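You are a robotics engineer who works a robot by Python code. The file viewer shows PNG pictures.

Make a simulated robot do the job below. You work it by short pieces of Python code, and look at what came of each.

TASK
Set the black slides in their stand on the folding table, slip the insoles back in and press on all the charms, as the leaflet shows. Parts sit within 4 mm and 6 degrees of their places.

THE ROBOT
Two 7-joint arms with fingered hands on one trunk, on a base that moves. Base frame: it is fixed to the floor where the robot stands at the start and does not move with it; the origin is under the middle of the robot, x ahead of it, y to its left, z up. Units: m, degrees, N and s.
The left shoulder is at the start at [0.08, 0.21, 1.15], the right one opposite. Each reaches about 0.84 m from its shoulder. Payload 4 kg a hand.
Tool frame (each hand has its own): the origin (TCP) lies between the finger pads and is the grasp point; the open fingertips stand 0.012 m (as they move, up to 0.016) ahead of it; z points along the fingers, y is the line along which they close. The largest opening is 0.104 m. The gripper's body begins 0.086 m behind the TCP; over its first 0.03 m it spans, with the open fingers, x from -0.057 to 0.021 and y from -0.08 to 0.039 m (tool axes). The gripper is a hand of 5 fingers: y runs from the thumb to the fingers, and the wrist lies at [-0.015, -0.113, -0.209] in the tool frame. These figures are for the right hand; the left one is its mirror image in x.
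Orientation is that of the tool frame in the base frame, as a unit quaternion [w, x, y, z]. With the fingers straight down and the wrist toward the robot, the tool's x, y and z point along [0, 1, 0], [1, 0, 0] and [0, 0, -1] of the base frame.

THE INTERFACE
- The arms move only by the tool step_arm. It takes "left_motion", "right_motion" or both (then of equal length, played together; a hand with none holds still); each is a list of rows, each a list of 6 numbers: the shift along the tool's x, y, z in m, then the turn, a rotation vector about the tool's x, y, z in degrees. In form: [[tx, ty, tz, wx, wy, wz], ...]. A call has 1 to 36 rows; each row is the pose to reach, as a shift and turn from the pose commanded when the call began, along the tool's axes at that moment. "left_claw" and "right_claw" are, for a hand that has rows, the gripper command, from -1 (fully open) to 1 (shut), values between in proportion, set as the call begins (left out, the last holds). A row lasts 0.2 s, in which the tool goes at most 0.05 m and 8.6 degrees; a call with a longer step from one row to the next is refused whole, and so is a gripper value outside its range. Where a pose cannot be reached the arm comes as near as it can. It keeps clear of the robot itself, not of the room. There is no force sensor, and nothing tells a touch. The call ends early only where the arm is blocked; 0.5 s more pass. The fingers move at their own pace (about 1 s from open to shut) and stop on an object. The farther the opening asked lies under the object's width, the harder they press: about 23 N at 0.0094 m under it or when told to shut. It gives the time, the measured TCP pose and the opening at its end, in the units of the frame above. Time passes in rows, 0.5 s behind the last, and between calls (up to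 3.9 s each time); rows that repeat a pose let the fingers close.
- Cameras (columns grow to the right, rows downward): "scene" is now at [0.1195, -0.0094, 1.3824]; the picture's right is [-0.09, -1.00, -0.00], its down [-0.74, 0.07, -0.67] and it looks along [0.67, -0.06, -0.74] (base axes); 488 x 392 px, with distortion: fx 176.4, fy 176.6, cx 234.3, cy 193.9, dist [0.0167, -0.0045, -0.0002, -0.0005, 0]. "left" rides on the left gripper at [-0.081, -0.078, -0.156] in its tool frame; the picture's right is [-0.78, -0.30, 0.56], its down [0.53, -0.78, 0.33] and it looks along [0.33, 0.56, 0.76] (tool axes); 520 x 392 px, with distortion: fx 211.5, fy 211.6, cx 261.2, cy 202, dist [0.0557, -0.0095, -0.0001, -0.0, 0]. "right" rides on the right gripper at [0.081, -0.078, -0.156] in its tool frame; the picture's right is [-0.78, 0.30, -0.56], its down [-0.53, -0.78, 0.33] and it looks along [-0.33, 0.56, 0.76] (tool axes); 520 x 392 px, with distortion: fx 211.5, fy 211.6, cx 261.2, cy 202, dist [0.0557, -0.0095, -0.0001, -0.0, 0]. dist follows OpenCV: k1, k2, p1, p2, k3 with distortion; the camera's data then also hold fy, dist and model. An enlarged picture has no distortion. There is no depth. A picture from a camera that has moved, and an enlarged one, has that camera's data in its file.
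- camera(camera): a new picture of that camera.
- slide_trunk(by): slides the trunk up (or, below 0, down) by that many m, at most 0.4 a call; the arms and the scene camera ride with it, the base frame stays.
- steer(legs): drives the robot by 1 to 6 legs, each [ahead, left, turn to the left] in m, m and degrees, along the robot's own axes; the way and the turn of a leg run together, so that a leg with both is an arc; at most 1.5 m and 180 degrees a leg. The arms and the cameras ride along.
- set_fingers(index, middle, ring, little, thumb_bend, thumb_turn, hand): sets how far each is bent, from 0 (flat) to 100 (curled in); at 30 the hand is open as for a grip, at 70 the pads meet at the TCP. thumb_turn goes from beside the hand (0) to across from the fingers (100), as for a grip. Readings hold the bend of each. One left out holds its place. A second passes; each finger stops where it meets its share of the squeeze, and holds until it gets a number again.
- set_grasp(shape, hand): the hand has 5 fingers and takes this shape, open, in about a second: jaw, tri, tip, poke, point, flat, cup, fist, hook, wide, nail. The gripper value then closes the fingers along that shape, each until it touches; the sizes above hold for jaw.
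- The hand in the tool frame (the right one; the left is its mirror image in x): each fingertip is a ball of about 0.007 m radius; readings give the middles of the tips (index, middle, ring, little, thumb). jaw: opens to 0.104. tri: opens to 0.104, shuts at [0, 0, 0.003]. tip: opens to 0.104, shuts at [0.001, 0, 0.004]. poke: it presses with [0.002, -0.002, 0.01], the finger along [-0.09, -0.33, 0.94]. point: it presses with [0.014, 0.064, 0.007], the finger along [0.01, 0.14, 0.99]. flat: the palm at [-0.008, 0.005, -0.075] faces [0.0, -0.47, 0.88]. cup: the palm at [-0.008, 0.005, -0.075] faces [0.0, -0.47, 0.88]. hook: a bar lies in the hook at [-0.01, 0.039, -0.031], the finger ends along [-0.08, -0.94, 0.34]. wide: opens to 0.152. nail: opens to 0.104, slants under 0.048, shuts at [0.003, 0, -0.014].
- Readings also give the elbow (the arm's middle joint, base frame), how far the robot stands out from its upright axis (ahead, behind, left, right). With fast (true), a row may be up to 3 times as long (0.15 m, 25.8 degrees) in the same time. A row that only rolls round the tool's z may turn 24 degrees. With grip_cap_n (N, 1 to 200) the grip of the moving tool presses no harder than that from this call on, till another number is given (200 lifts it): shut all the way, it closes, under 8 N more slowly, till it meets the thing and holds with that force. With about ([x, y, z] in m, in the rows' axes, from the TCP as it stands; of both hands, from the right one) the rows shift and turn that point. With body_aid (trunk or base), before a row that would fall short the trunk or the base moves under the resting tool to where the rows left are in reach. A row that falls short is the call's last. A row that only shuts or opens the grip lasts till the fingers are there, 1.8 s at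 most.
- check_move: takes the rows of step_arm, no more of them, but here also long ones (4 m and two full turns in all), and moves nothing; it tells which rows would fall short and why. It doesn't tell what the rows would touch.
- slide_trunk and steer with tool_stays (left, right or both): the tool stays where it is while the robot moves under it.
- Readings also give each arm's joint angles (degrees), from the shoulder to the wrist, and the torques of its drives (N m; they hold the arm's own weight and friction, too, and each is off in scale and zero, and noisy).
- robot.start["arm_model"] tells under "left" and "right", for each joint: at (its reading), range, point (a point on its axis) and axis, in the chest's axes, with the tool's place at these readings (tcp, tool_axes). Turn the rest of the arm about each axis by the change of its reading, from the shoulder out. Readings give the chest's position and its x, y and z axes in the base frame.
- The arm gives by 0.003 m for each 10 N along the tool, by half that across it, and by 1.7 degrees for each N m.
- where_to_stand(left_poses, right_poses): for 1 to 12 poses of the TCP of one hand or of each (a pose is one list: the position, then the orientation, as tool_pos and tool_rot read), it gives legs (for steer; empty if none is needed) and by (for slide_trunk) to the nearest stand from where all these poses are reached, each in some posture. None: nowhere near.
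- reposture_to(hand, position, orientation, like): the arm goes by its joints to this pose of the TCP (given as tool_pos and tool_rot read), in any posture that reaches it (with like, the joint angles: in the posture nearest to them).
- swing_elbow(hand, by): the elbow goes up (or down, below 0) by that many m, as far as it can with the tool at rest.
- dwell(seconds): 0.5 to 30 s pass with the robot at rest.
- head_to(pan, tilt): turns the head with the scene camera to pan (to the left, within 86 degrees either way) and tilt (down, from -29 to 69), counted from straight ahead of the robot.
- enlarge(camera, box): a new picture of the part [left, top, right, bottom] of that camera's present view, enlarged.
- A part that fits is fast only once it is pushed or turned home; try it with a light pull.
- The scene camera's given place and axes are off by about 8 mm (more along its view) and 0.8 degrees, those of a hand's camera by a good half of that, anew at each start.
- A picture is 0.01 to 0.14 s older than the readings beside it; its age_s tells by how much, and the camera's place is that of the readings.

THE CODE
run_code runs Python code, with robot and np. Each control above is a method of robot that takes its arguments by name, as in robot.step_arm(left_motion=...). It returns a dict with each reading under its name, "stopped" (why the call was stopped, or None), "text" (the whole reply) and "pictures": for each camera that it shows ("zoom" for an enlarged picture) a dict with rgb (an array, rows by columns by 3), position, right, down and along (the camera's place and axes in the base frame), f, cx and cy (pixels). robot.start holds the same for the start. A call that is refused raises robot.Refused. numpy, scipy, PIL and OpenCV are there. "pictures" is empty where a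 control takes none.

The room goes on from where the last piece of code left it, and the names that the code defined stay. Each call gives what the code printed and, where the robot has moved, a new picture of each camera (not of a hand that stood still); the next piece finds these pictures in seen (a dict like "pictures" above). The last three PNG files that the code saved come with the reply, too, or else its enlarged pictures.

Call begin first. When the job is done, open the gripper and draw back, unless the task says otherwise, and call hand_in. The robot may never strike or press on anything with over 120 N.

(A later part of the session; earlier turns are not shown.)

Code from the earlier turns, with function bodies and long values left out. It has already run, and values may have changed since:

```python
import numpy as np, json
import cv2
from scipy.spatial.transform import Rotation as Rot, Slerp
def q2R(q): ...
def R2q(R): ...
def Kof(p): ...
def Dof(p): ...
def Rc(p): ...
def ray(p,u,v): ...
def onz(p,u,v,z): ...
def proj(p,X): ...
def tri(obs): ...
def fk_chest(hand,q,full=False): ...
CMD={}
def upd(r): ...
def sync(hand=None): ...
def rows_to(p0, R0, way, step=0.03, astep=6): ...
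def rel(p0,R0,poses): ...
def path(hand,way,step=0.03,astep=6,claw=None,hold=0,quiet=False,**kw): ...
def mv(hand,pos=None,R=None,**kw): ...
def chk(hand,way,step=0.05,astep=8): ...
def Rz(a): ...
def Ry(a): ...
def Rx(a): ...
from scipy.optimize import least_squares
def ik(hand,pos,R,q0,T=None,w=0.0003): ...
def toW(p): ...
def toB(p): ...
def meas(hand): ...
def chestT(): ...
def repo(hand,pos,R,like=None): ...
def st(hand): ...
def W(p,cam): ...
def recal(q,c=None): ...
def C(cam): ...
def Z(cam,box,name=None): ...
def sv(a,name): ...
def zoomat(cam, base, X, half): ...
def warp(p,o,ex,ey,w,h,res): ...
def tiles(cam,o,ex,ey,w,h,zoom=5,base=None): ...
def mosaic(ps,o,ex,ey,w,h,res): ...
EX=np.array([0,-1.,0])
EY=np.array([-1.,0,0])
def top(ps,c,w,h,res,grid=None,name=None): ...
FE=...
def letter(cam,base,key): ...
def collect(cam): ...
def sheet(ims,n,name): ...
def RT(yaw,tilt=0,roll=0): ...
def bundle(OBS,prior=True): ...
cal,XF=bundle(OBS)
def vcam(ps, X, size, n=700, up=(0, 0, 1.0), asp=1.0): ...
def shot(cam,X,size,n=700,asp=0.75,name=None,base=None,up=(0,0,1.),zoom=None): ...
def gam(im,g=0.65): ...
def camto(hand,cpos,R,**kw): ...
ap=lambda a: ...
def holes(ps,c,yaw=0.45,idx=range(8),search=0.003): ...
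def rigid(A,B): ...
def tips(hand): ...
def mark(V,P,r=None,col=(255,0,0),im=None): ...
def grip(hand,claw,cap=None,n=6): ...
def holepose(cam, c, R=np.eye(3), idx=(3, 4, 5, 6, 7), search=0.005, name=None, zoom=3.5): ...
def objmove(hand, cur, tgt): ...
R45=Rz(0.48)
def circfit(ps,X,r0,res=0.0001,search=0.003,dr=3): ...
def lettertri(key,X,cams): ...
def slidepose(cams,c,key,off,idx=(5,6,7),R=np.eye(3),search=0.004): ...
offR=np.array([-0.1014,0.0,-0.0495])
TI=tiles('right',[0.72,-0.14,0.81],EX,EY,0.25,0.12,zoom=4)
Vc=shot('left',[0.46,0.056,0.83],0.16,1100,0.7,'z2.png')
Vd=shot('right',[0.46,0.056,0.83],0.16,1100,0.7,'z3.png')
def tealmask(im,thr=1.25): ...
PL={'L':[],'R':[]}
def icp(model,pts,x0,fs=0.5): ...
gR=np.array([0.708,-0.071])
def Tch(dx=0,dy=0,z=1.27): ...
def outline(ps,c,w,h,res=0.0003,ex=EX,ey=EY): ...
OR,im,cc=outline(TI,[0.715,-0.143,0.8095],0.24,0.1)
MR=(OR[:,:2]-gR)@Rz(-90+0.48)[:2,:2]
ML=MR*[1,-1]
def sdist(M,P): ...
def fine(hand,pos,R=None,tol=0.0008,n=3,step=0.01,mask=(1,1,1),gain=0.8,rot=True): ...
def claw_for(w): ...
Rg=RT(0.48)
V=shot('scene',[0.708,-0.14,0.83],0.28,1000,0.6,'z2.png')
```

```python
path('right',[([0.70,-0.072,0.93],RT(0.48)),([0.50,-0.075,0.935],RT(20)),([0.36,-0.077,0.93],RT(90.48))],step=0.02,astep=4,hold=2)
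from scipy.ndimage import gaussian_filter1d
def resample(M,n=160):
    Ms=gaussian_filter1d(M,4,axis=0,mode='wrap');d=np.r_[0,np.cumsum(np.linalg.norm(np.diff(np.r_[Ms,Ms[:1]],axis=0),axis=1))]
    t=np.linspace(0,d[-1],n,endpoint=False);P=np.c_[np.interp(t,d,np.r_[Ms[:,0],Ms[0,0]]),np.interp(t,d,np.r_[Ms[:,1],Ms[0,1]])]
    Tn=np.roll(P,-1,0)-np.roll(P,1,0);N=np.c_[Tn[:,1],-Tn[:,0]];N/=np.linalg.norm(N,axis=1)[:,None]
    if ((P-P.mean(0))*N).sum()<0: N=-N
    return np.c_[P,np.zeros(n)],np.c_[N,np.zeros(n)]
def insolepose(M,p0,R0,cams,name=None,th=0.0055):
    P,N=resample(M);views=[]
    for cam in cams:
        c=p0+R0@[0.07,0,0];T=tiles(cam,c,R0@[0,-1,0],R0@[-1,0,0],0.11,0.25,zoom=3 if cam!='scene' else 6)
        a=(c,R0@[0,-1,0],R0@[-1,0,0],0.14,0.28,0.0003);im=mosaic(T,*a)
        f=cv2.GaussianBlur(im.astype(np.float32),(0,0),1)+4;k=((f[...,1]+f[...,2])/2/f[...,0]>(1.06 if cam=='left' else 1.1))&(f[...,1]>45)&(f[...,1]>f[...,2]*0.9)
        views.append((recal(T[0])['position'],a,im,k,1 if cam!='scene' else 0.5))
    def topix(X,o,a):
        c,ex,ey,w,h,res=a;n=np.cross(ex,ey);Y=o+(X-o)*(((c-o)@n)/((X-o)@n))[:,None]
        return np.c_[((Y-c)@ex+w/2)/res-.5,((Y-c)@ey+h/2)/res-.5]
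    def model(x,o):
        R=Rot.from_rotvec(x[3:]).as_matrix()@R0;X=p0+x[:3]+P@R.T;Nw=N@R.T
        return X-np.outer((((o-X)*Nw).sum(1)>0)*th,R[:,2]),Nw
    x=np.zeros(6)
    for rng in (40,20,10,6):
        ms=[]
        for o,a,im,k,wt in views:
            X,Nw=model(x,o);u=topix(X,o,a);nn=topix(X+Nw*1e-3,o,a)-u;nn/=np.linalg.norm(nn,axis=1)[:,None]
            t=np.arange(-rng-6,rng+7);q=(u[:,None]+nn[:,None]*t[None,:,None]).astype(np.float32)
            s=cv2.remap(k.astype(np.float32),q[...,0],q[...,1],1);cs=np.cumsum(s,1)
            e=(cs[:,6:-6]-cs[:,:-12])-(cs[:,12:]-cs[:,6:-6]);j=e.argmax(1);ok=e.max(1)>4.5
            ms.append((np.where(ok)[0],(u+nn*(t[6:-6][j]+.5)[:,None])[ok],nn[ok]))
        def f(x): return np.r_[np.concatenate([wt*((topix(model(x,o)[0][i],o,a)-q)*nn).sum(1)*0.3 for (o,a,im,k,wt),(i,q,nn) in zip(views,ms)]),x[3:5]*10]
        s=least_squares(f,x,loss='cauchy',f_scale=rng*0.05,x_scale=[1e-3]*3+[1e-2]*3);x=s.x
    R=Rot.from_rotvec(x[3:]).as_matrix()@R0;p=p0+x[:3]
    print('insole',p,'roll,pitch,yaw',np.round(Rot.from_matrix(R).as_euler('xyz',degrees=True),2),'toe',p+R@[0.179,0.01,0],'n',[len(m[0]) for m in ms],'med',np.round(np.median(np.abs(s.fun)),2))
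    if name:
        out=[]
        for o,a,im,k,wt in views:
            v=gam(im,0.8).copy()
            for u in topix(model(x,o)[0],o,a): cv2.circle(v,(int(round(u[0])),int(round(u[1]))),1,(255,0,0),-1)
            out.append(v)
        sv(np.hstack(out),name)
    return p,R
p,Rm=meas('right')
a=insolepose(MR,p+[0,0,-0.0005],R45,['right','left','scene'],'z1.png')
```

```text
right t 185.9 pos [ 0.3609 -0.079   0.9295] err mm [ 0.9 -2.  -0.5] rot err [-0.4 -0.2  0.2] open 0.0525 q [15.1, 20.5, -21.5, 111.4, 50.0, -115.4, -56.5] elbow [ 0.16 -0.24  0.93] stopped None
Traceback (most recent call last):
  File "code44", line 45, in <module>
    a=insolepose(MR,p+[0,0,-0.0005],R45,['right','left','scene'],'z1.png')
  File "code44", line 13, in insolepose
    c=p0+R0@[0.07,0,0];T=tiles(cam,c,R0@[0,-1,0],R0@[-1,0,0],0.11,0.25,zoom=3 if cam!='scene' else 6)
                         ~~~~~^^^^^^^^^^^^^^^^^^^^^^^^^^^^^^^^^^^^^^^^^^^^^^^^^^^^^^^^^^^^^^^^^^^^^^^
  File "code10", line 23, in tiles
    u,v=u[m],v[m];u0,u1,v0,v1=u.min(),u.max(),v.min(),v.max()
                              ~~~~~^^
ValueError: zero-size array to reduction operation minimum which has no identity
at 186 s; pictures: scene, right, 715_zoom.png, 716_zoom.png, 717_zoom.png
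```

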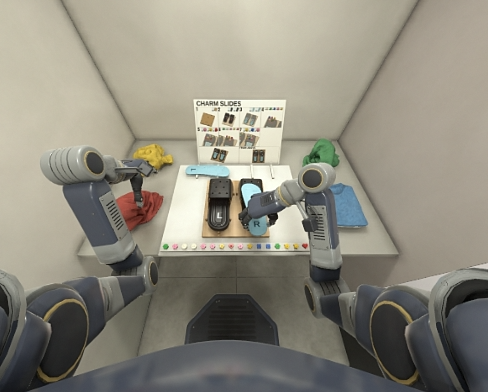

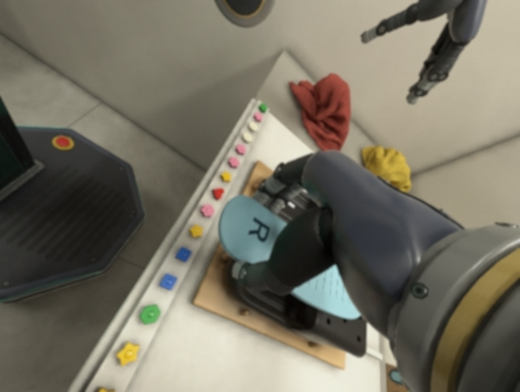

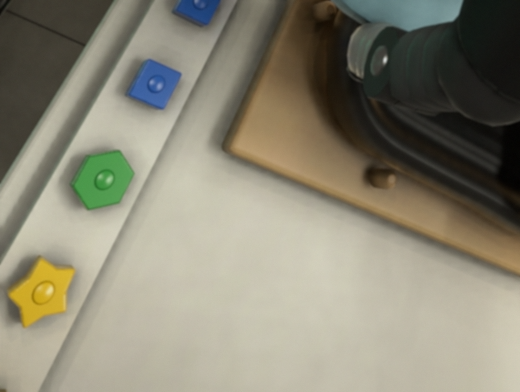

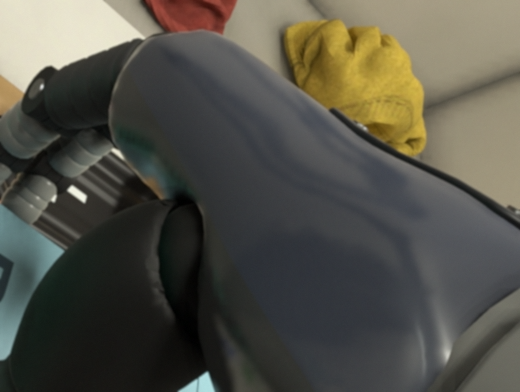

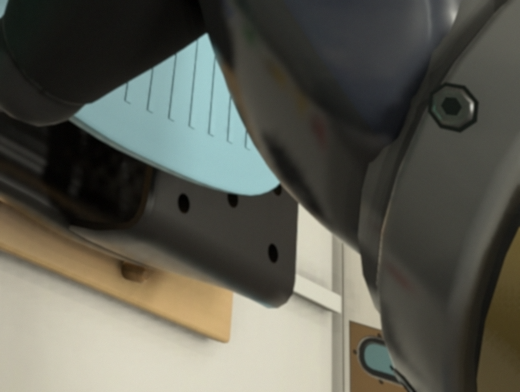

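```python
upd(robot.slide_trunk(by=0.05,tool_stays='both'));sync()
mv('left',[0.42,0.16,0.95],RT(-65,10),hold=1)
mv('right',[0.305,-0.079,0.925],RT(90.48),step=0.015)
mv('right',[0.305,-0.079,0.875],RT(90.48),step=0.01,hold=2)
p,Rm=meas('right')
a=insolepose(MR,p+[0,0,-0.0005],R45,['right','left','scene'],'z1.png')
```

```text
left t 189.9 pos [0.4191 0.1596 0.9521] err mm [-0.9 -0.4  2.1] rot err [ 0.1 -0.3 -0.1] open 0.1153 q [19.0, 13.5, -2.5, 106.6, 48.9, -104.0, -62.3] elbow [0.12 0.23 0.97] stopped None
right t 191.8 pos [ 0.305  -0.0771  0.9243] err mm [-0.   1.9 -0.7] rot err [ 0.1 -0.1  0.1] open 0.0526 q [19.1, 1.9, -23.1, 118.3, 41.1, -111.0, -68.1] elbow [ 0.07 -0.21  0.97] stopped None
right t 193.3 pos [ 0.3047 -0.0782  0.8752] err mm [-0.3  0.8  0.2] rot err [ 0.1 -0.1  0.1] open 0.0526 q [19.4, -4.0, -22.0, 112.2, 36.8, -103.5, -77.5] elbow [ 0.04 -0.2   0.97] stopped None
insole [ 0.3045 -0.0788  0.8743] roll,pitch,yaw [3.58 3.95 1.68] toe [ 0.4828 -0.0636  0.8625] n [76, 133, 114] med 0.25
at 193 s; pictures: scene, right, left, z1.png
```

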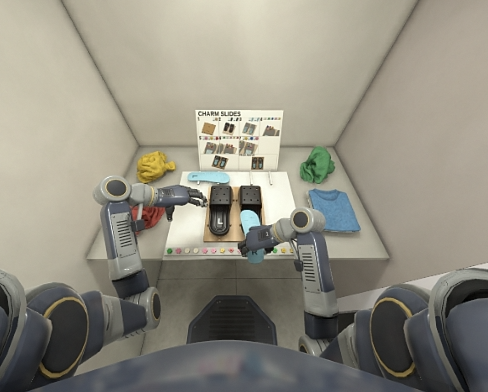

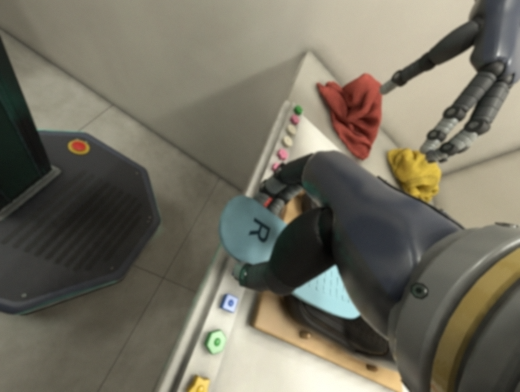

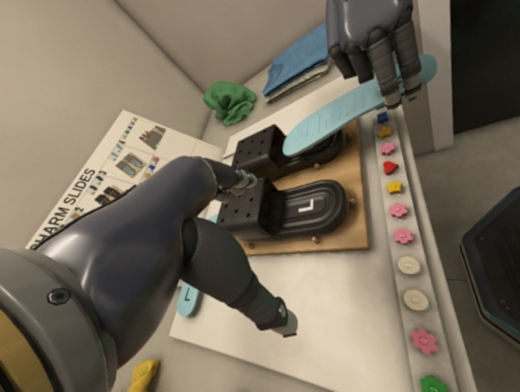

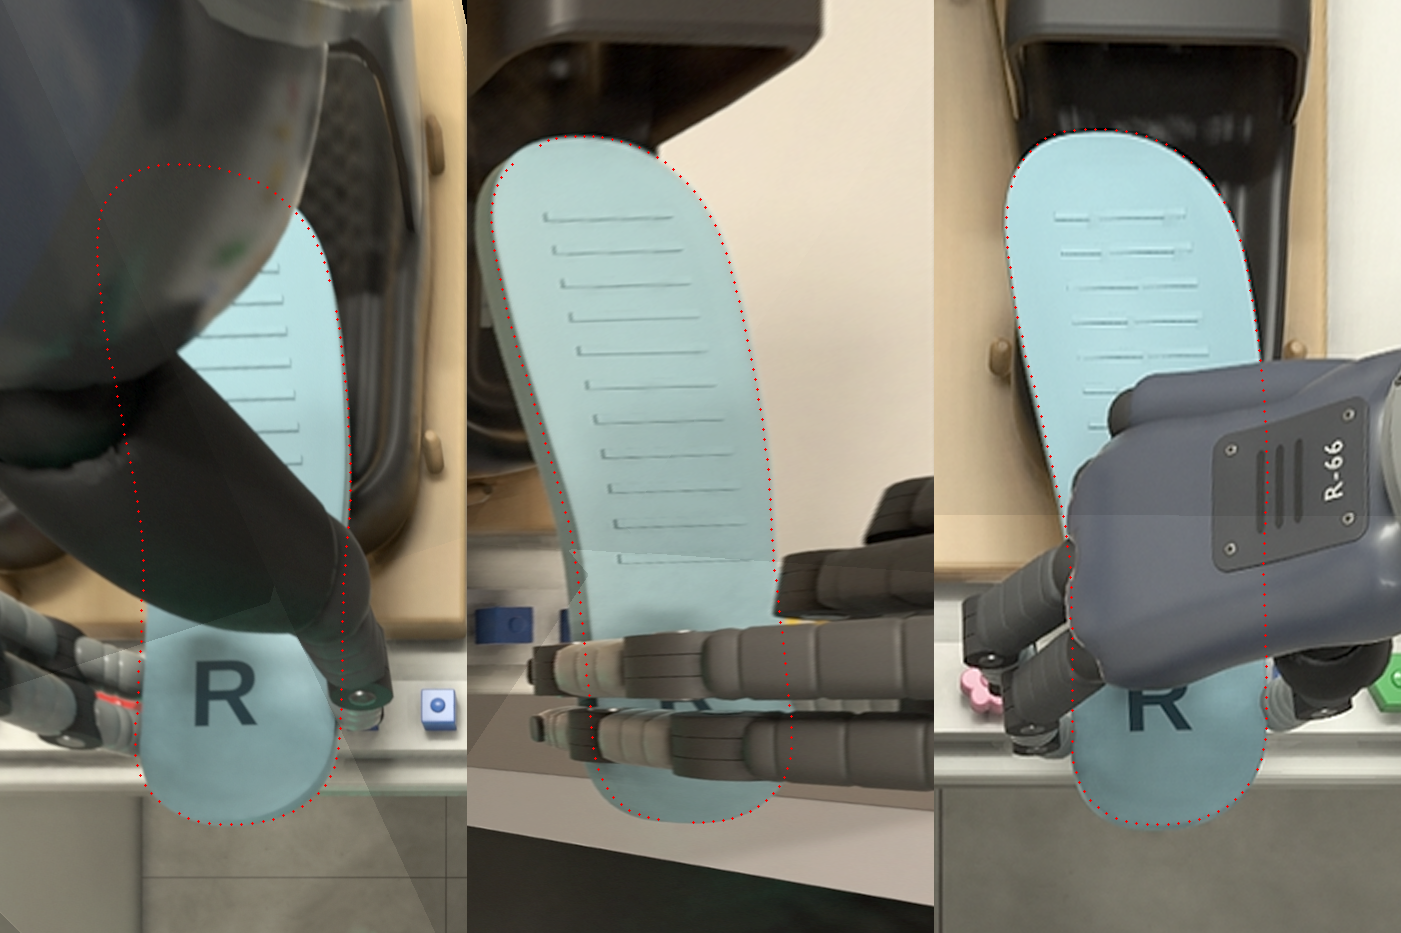

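```python
import inspect
def insolepose(M,p0,R0,cams,name=None,th=0.005):
    P,N=resample(M);views=[]
    for cam in cams:
        c=p0+R0@[0.07,0,0];T=tiles(cam,c,R0@[0,-1,0],R0@[-1,0,0],0.11,0.25,zoom=3 if cam!='scene' else 6)
        a=(c,R0@[0,-1,0],R0@[-1,0,0],0.14,0.28,0.0003);im=mosaic(T,*a)
        f=cv2.GaussianBlur(im.astype(np.float32),(0,0),1)+4;k=((f[...,1]+f[...,2])/2/f[...,0]>(1.06 if cam=='left' else 1.1))&(f[...,1]>45)&(f[...,1]>f[...,2]*0.9)
        views.append((recal(T[0])['position'],a,im,k,1 if cam!='scene' else 0.5,0 if cam=='left' else th))
    def topix(X,o,a):
        c,ex,ey,w,h,res=a;n=np.cross(ex,ey);Y=o+(X-o)*(((c-o)@n)/((X-o)@n))[:,None]
        return np.c_[((Y-c)@ex+w/2)/res-.5,((Y-c)@ey+h/2)/res-.5]
    def model(x,o,th):
        R=Rot.from_rotvec(x[3:]).as_matrix()@R0;X=p0+x[:3]+P@R.T;Nw=N@R.T
        return X-np.outer((((o-X)*Nw).sum(1)>0)*th,R[:,2]),Nw
    x=np.zeros(6)
    for rng in (30,16,10,6):
        ms=[]
        for o,a,im,k,wt,t_ in views:
            X,Nw=model(x,o,t_);u=topix(X,o,a);nn=topix(X+Nw*1e-3,o,a)-u;nn/=np.linalg.norm(nn,axis=1)[:,None]
            t=np.arange(-rng-6,rng+7);q=(u[:,None]+nn[:,None]*t[None,:,None]).astype(np.float32)
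            s=cv2.remap(k.astype(np.float32),q[...,0],q[...,1],1);cs=np.cumsum(s,1)
            e=(cs[:,6:-6]-cs[:,:-12])-(cs[:,12:]-cs[:,6:-6]);j=e.argmax(1);ok=e.max(1)>4.5
            ms.append((np.where(ok)[0],(u+nn*(t[6:-6][j]+.5)[:,None])[ok],nn[ok]))
        def f(x): return np.r_[np.concatenate([wt*((topix(model(x,o,t_)[0][i],o,a)-q)*nn).sum(1)*0.3 for (o,a,im,k,wt,t_),(i,q,nn) in zip(views,ms)]),x[3:5]*10]
        s=least_squares(f,x,loss='cauchy',f_scale=rng*0.06,x_scale=[1e-3]*3+[1e-2]*3);x=s.x
    R=Rot.from_rotvec(x[3:]).as_matrix()@R0;p=p0+x[:3]
    print('insole',p,'roll,pitch,yaw',np.round(Rot.from_matrix(R).as_euler('xyz',degrees=True),2),'toe',p+R@[0.179,0,0],'n',[len(m[0]) for m in ms],'med',np.round(np.median(np.abs(s.fun)),2))
    if name:
        out=[]
        for o,a,im,k,wt,t_ in views:
            v=gam(im,0.8).copy()
            for u in topix(model(x,o,t_)[0],o,a): cv2.circle(v,(int(round(u[0])),int(round(u[1]))),1,(255,0,0),-1)
            out.append(v)
        sv(np.hstack(out),name)
    return p,R
a=insolepose(MR,a[0],a[1],['right','left','scene'],'z1.png')
b=insolepose(MR,a[0],a[1],['right','left'])
sR=slidepose(['left','scene'],[0.5529,-0.0743,0.8765],'sR',offR,idx=range(8))
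# rim height: strap foot corner of the L slide from two earlier views
print(tri([(Vc,472,50),(Vd,965,418)]),tri([(Vc,127,478),(Vd,584,74)]))
```

```text
insole [ 0.3047 -0.0778  0.872 ] roll,pitch,yaw [-1.07  3.91  1.41] toe [ 0.4832 -0.0734  0.8598] n [83, 117, 112] med 0.39
insole [ 0.3043 -0.0774  0.8724] roll,pitch,yaw [-1.15  4.08  1.17] toe [ 0.4828 -0.0737  0.8597] n [83, 117] med 0.37
['left', 'scene'] 16 [ 0.5543 -0.0754  0.8757] roll,pitch,yaw [-0.12 -0.02 -0.97] res 0.51
(array([0.5025, 0.0143, 0.8304]), [0.4, 0.4]) (array([0.5024, 0.1018, 0.8308]), [0.7, 0.7])
at 193 s; pictures: z1.png
```

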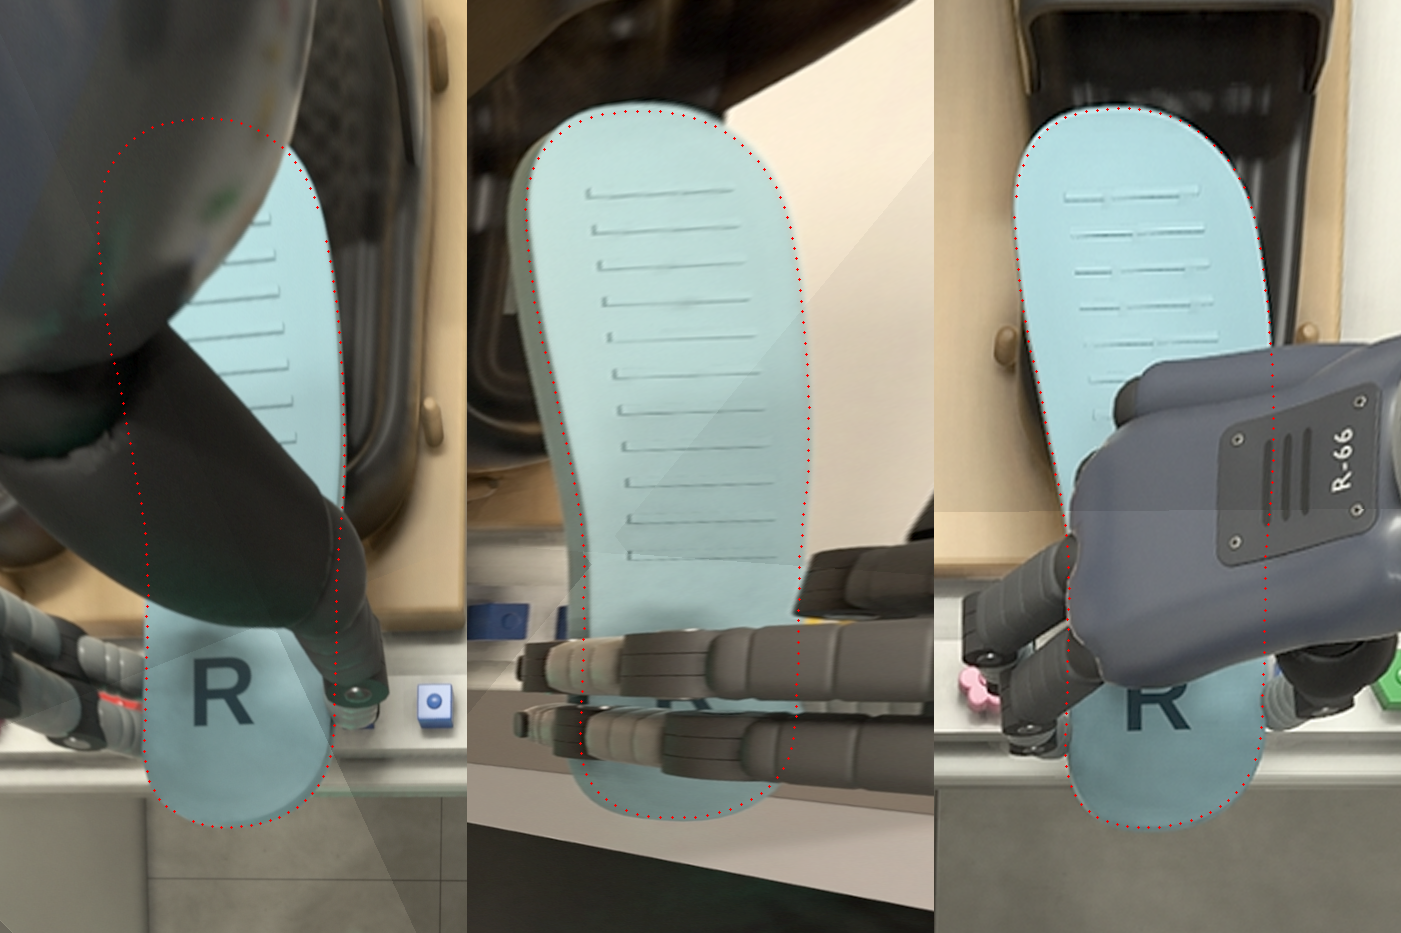

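```python
def relpose(hand,obj):
    p,R=meas(hand);return R.T@(obj[0]-p),R.T@obj[1]
def handfor(rel_,tgt):
    R=tgt[1]@rel_[1].T;return tgt[0]-R@rel_[0],R
relI=relpose('right',a);print(relI[0])
RI=Rz(-0.9)@Ry(2.7);GI=np.array([0.4398,-0.0767,0.])
def at(dx,dy,z): return handfor(relI,(GI+Rz(-0.9)@[dx,dy,0]+[0,0,z],RI))
p,R=at(-0.135,-0.0055,0.853);mv('right',p,R,step=0.008,hold=1);fine('right',p,R,n=2)
p,R=at(-0.09,-0.0055,0.852);mv('right',CMD['right'][0]+(p-meas('right')[0]),step=0.008,hold=1)
p,Rm=meas('right');a=insolepose(MR,p+Rm@relI[0],Rm@relI[1],['right','left','scene'],'z1.png')
V=shot('left',[0.5,-0.075,0.845],0.16,900,0.8,'z2.png')
```

```text
[0.     0.0004 0.0032]
right t 194.3 pos [ 0.3045 -0.079   0.8557] err mm [-0.2  1.6 -0.4] rot err [ 0.   0.1 -0. ] open 0.0528 q [20.3, -7.7, -20.5, 110.9, 35.9, -98.8, -81.3] elbow [ 0.02 -0.19  0.97] stopped None
right fine [ 0.305  -0.0793  0.857 ] err [0.3 1.3 0.9] [-0.1  0.2 -0.2] cmd-off [ 1.  -0.7  0.6] n 1
right t 197.3 pos [ 0.3511 -0.0825  0.8553] err mm [0.7 0.7 0.4] rot err [-0.2  0.1 -0.1] open 0.0526 q [19.3, 2.2, -21.4, 102.7, 39.2, -98.0, -78.2] elbow [ 0.07 -0.21  0.97] stopped None
insole [ 0.3502 -0.0824  0.8533] roll,pitch,yaw [ 0.29  1.77 -0.64] toe [ 0.5291 -0.0844  0.8478] n [76, 113, 99] med 0.37
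at 197 s; pictures: scene, right, z1.png, z2.png
```

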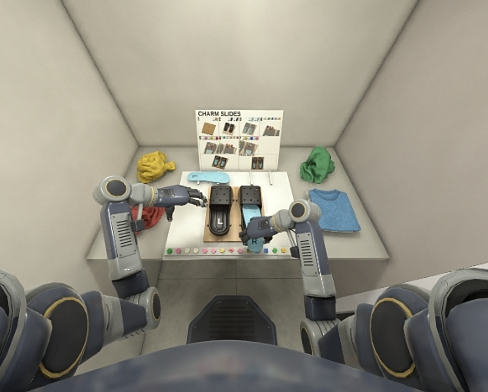

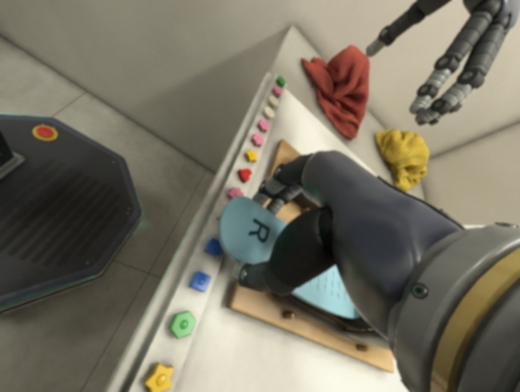

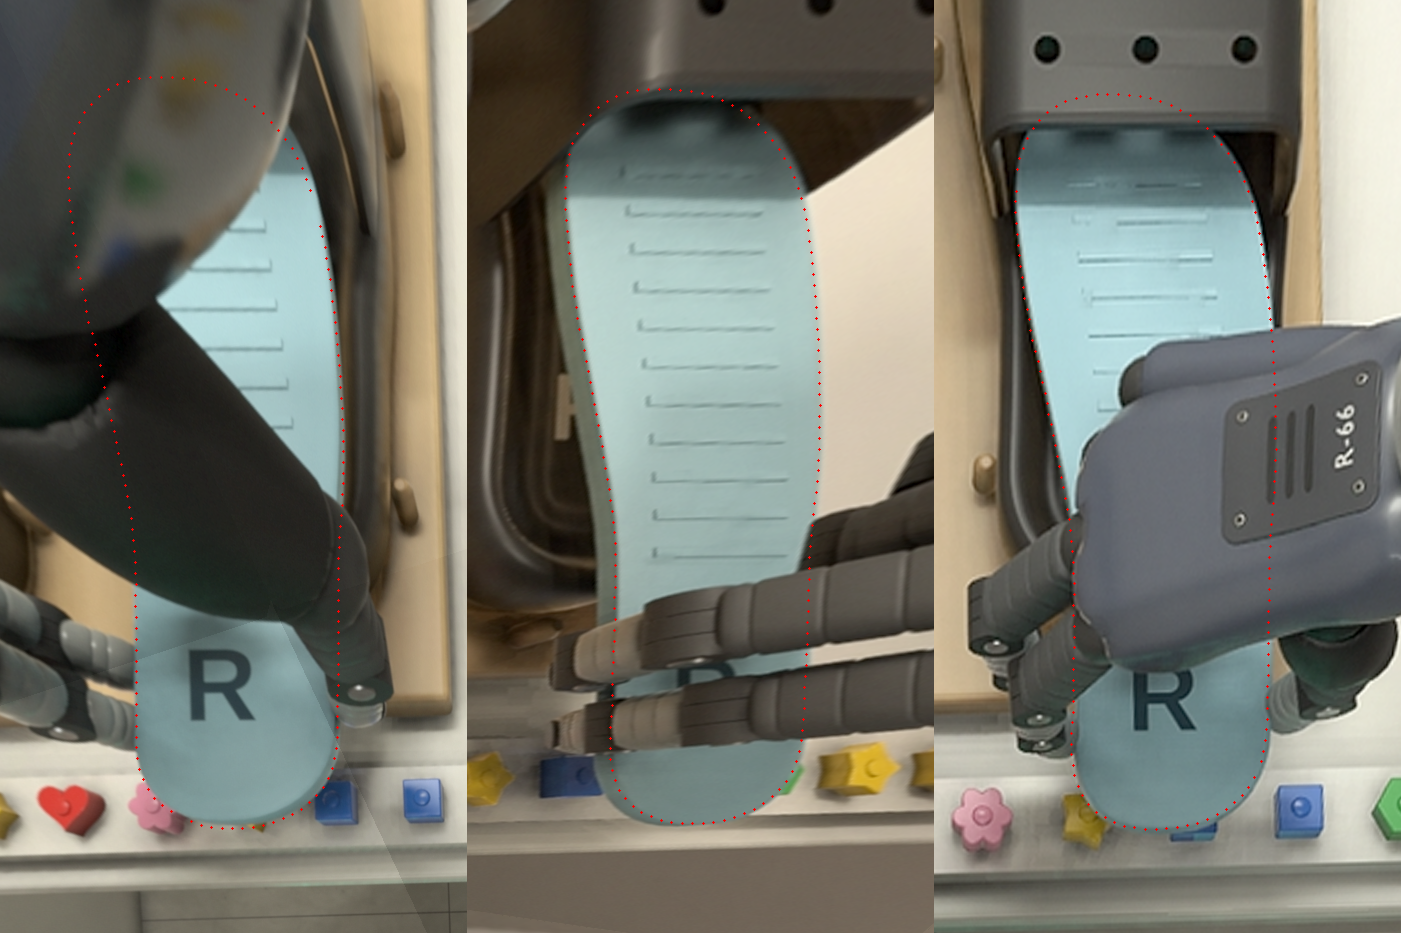

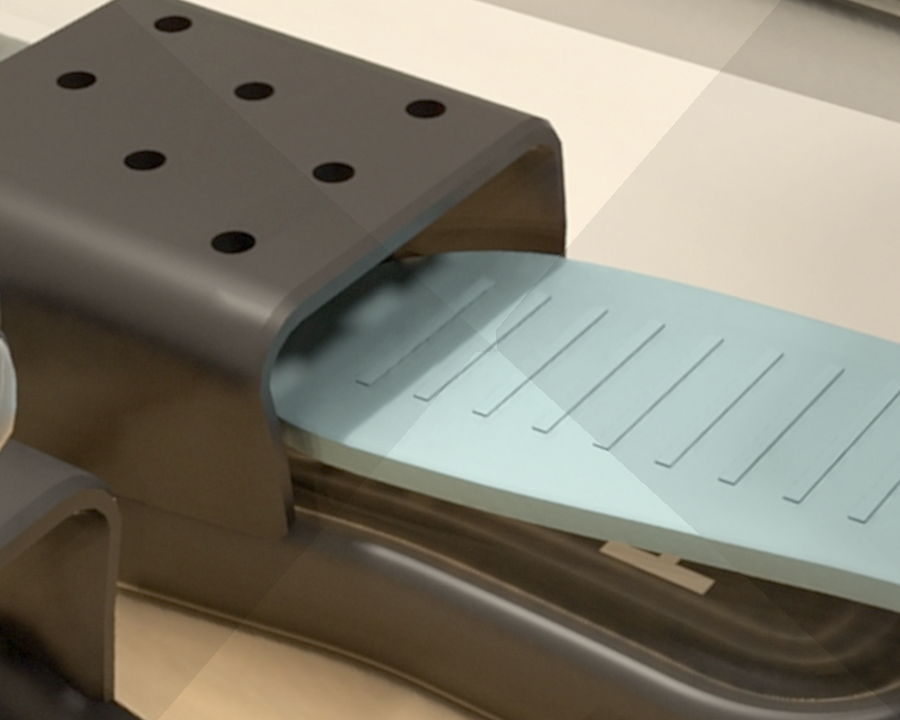

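```python
off=CMD['right'][0]-meas('right')[0]
way=[at(-0.05,-0.005,0.851),at(-0.02,-0.002,0.849),at(-0.001,0,0.847)]
path('right',[(p+off,R) for p,R in way],step=0.006,hold=2)
p,R=at(0,0,0.846);fine('right',p,R,n=2)
p,Rm=meas('right');a=insolepose(MR,p+Rm@relI[0],Rm@relI[1],['right','left','scene'],'z1.png')
V=shot('left',[0.48,-0.075,0.845],0.2,1000,0.8,'z2.png')
```

```text
right t 201.2 pos [ 0.4375 -0.0771  0.8495] err mm [-0.6  0.8 -0.3] rot err [-0.1 -0.1 -0.2] open 0.0525 q [14.8, 18.7, -21.9, 84.4, 44.3, -92.3, -76.4] elbow [ 0.16 -0.24  0.98] stopped None
right fine [ 0.4405 -0.0772  0.851 ] err [ 0.7 -0.   1.9] [ 0.3 -0.2  0.3] cmd-off [-0.  -1.3  1.3] n 1
insole [ 0.4371 -0.0765  0.8502] roll,pitch,yaw [ 1.03  1.77 -1.28] toe [ 0.6159 -0.0805  0.8446] n [46, 50, 51] med 0.39
at 202 s; pictures: scene, right, z1.png, z2.png
```

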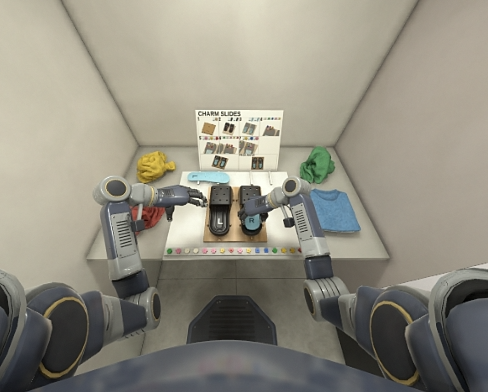

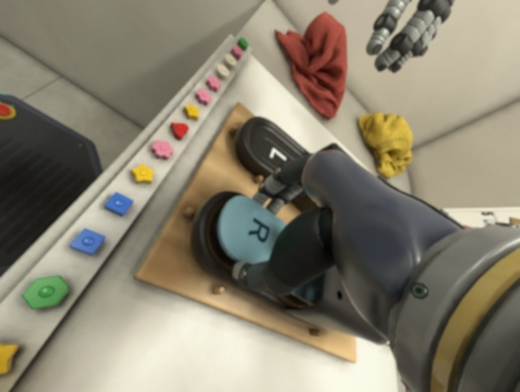

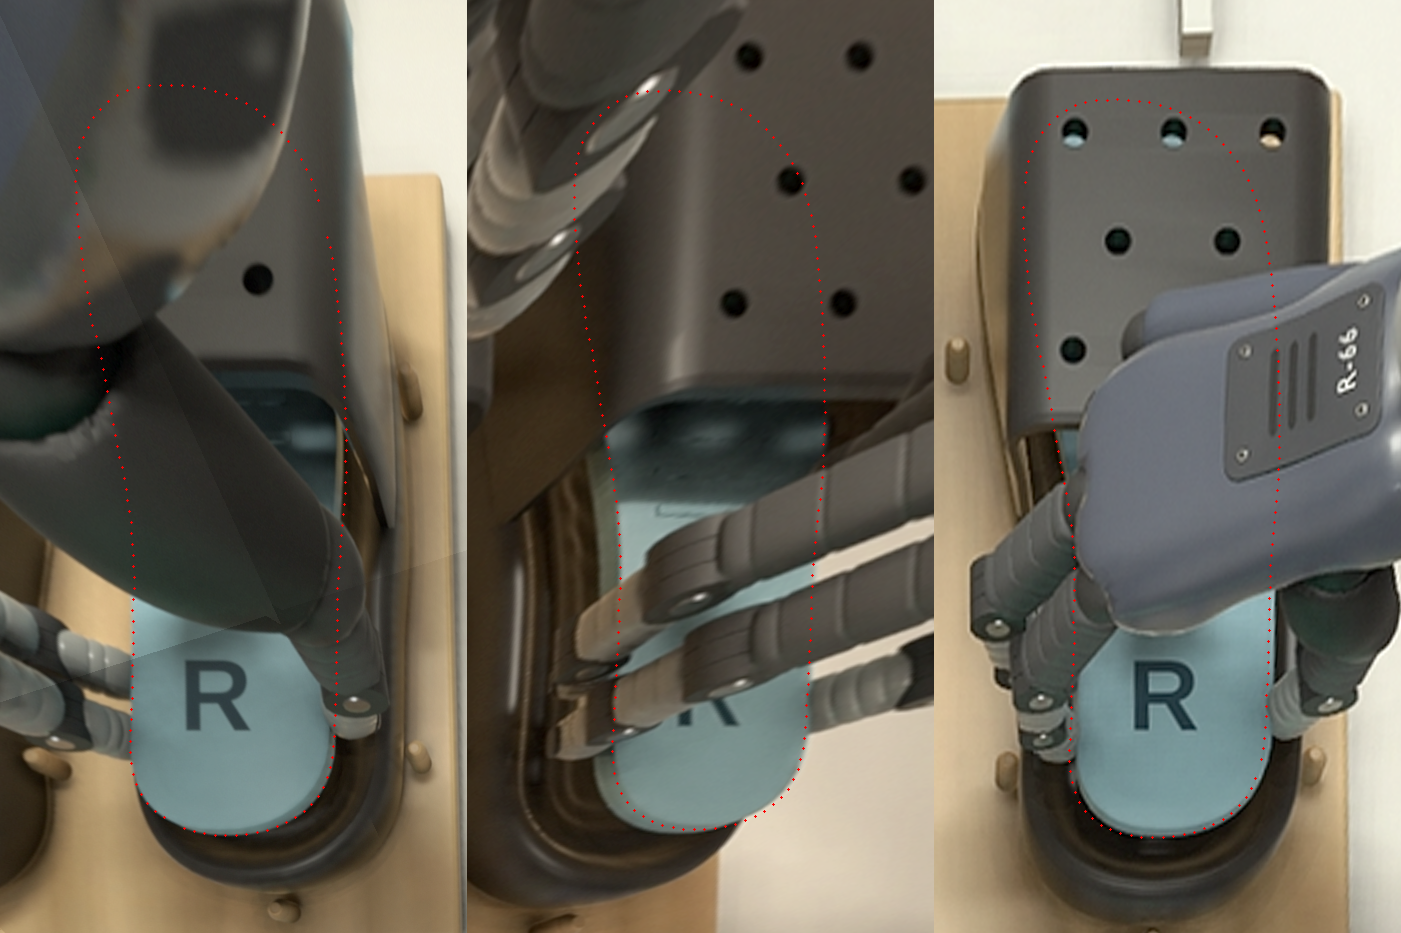

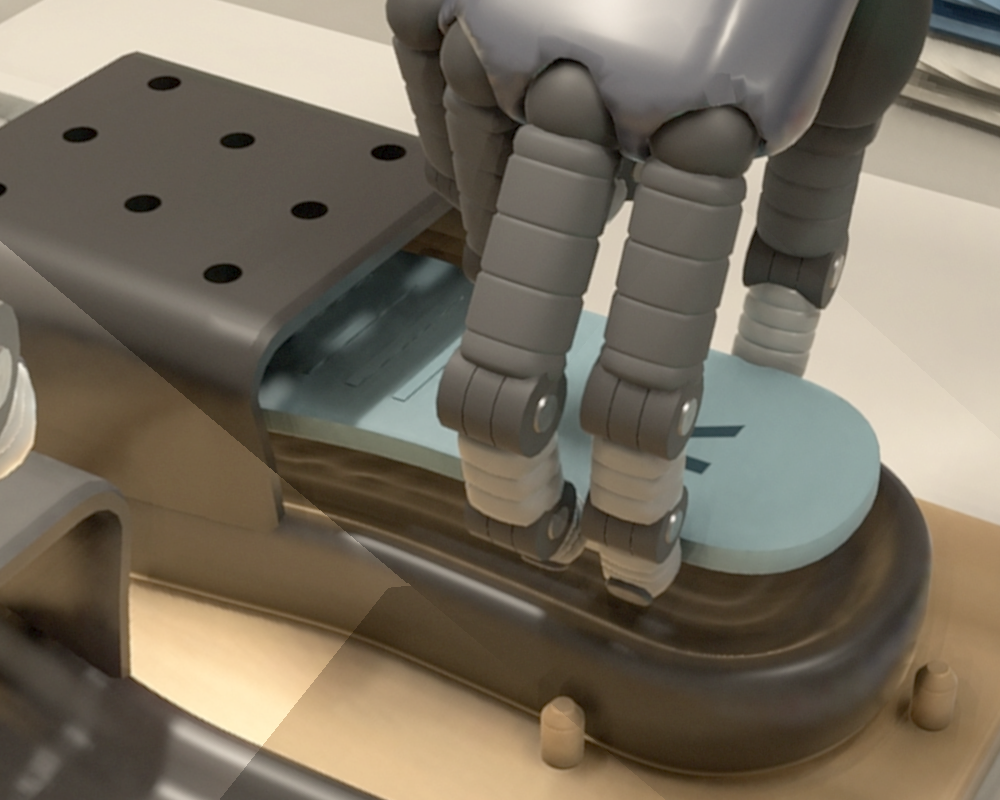

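```python
mv('right',CMD['right'][0]+[0,0,-0.008],step=0.003,hold=2)
print(tips('right'))
def letter(cam,base,key,w=0.075):
    X,sg,sz=FE[key];X=np.array(X);H,Wd=base['rgb'].shape[:2]
    if (X-base['position'])@base['along']<0.05: return None
    u,v=proj(base,X)[0]
    if not(12<u<Wd-12 and 12<v<H-12): return None
    d=np.linalg.norm(X-base['position']);half=np.clip(0.045/d*base['f'],H/12,H/3)
    p=zoomat(cam,base,X,half);res=0.0002
    im,m,_,_=warp(p,X,EX,EY,w,w,res);g=cv2.GaussianBlur(cv2.cvtColor(im,cv2.COLOR_RGB2GRAY).astype(np.float32),(0,0),1)
    bg=cv2.morphologyEx(g,cv2.MORPH_CLOSE if sg<0 else cv2.MORPH_OPEN,cv2.getStructuringElement(cv2.MORPH_ELLIPSE,(45,45)))
    dd=sg*(g-bg)*m;n0=im.shape[0];c0=slice(n0//2-70,n0//2+70)
    n,lab,stt,cen=cv2.connectedComponentsWithStats((dd>0.5*np.percentile(dd[c0,c0],95)).astype(np.uint8))
    best=None
    for i in range(1,n):
        L=max(stt[i,2],stt[i,3])*res;l=min(stt[i,2],stt[i,3])*res
        k=cv2.dilate((lab==i).astype(np.uint8),np.ones((9,9)))>0
        if abs(L/sz-1)<0.18 and 0.6<l/L<1.05 and m[k].all() and np.abs(cen[i]-n0/2).max()<75: best=i
    if best is None: return None
    c=cen[best];P=X+EX*((c[0]+.5)*res-w/2)+EY*((c[1]+.5)*res-w/2)
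    uv=proj(p,P)[0];q={k:v for k,v in p.items() if k!='rgb'}
    return dict(key=key,p=q,uv=uv,P=P,area=stt[best,4]*res*res*1e6)
FE['iR']=(FE['iR'][0],-1,0.0205)
print('goal',GI+Rz(-0.9)@[0.0022,0.0063,0])
lettertri('iR',[0.442,-0.0704,0.84],('right','scene'))
V=shot('left',[0.48,-0.075,0.845],0.2,1000,0.8,'z2.png')
V=shot('right',[0.44,-0.075,0.835],0.14,900,0.9,'z1.png')
```

```text
right t 203.5 pos [ 0.4407 -0.077   0.8432] err mm [1.  1.4 0.8] rot err [ 0.  -0.4  0.1] open 0.0525 q [14.8, 19.2, -21.8, 82.5, 44.8, -91.5, -77.7] elbow [ 0.16 -0.24  0.98] stopped None
[[ 0.4328 -0.0426  0.8393]
 [ 0.4511 -0.0427  0.8399]
 [ 0.464  -0.0839  0.9096]
 [ 0.476  -0.0855  0.9148]
 [ 0.4394 -0.1116  0.8387]]
goal [ 0.4421 -0.0704  0.    ]
iR (array([ 0.4418, -0.0747,  0.8445]), [0.6, 0.6]) [array([ 0.4449, -0.072 ,  0.84  ]), array([ 0.4435, -0.0752,  0.84  ])]
at 204 s; pictures: scene, right, z2.png, z1.png
```

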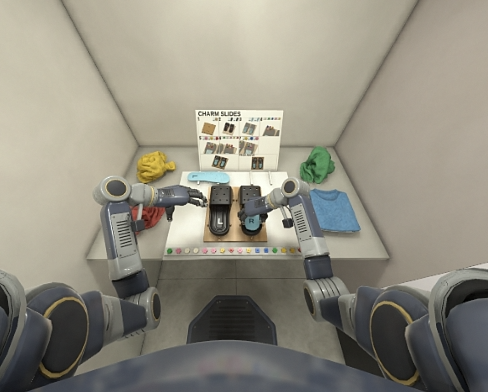

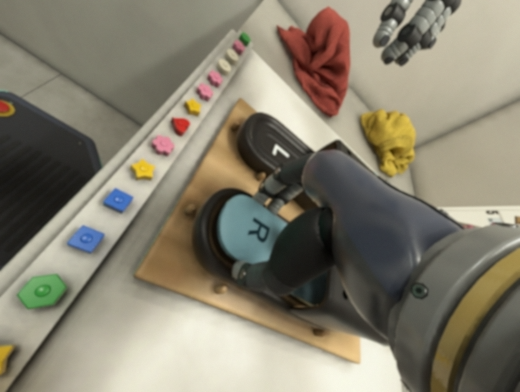

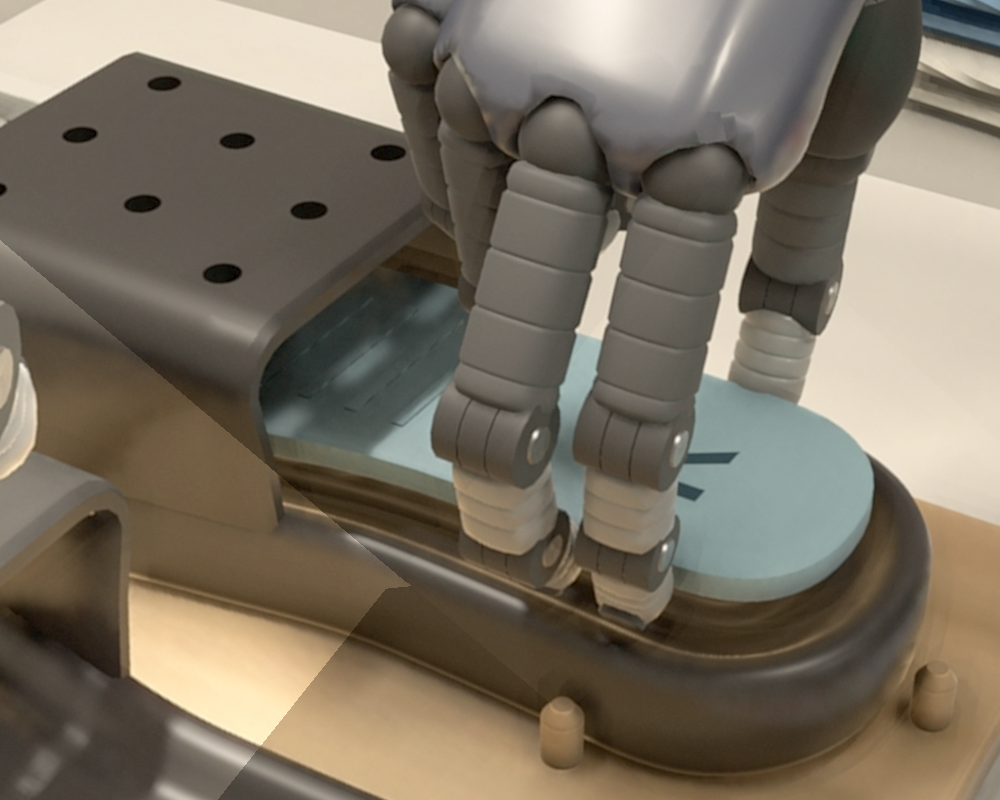

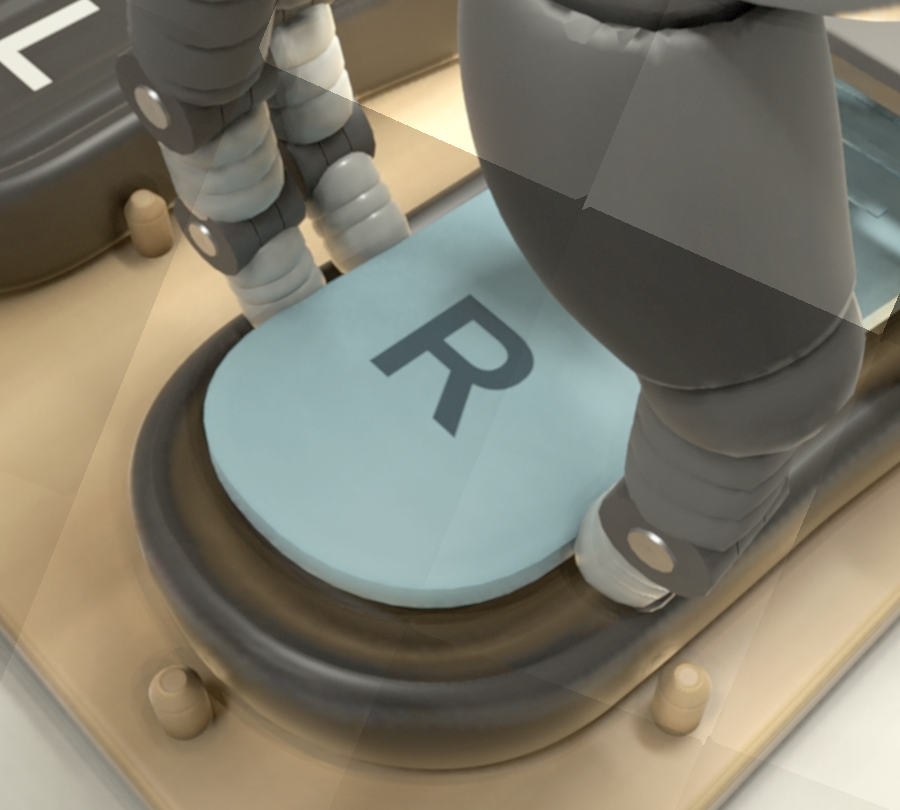

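```python
p,R=CMD['right'];mv('right',p+[-0.001,0.0008,-0.001],Ry(1.5)@R,step=0.003,astep=1,hold=2)
grip('right',claw_for(0.068),12,8)
V=shot('left',[0.48,-0.075,0.845],0.2,1000,0.8,'z2.png')
mv('right',CMD['right'][0]+[-0.005,0,0.06],step=0.01)
mv('right',[0.47,-0.16,0.95],RT(25),hold=2)
lettertri('iR',[0.442,-0.0715,0.832],('right','left'))
T=tiles('right',[0.52,-0.075,0.83],EX,EY,0.12,0.27,zoom=3.5)
im=gam(top(T,[0.52,-0.075,0.832],0.13,0.28,0.00025))
for q in (MR@Rz(-0.9)[:2,:2].T+GI[:2])[::12]: cv2.circle(im,(int((-0.075+.065-q[1])/.00025),int((0.52+.14-q[0])/.00025)),1,(255,0,0),-1)
sv(im,'z1.png')
```

```text
right t 204.4 pos [ 0.44   -0.0771  0.8429] err mm [1.3 0.5 1.5] rot err [-0.2 -0.3  0. ] open 0.0525 q [14.4, 20.2, -21.8, 81.3, 45.1, -92.4, -76.6] elbow [ 0.16 -0.23  0.98] stopped None
right t 207.3 pos [ 0.4406 -0.0768  0.8427] err mm [1.9 0.8 1.3] rot err [ 0.3 -0.4 -0.2] open 0.0685 q [14.6, 19.9, -21.6, 81.2, 45.5, -92.3, -77.1] elbow [ 0.16 -0.24  0.98] stopped None
  bend [44.0, 44.0, 95.0, 96.0, 43.0, 99.0] tips [[0.009, 0.0413, 0.0026], [-0.0087, 0.0412, 0.0043], [-0.0246, -0.0073, -0.0566], [-0.0365, -0.0078, -0.0623], [-0.0003, -0.0433, 0.0032]]
right t 209.2 pos [ 0.4335 -0.0759  0.9013] err mm [-0.2  1.8 -0.1] rot err [ 0.3 -0.2 -0.1] open 0.068 q [14.1, 22.7, -20.9, 89.6, 47.0, -100.3, -69.3] elbow [ 0.18 -0.24  0.98] stopped None
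right t 211.8 pos [ 0.4699 -0.1593  0.9499] err mm [-0.1  0.7 -0.1] rot err [ 0.1 -0.2 -0.1] open 0.068 q [15.1, 14.8, -14.2, 110.2, 18.4, -89.6, -19.3] elbow [ 0.13 -0.23  0.97] stopped None
iR (array([ 0.4403, -0.0719,  0.8322]), [0.8, 0.8]) [array([ 0.4396, -0.0721,  0.832 ]), array([ 0.4413, -0.0723,  0.832 ])]
at 212 s; pictures: scene, right, z2.png, z1.png
```

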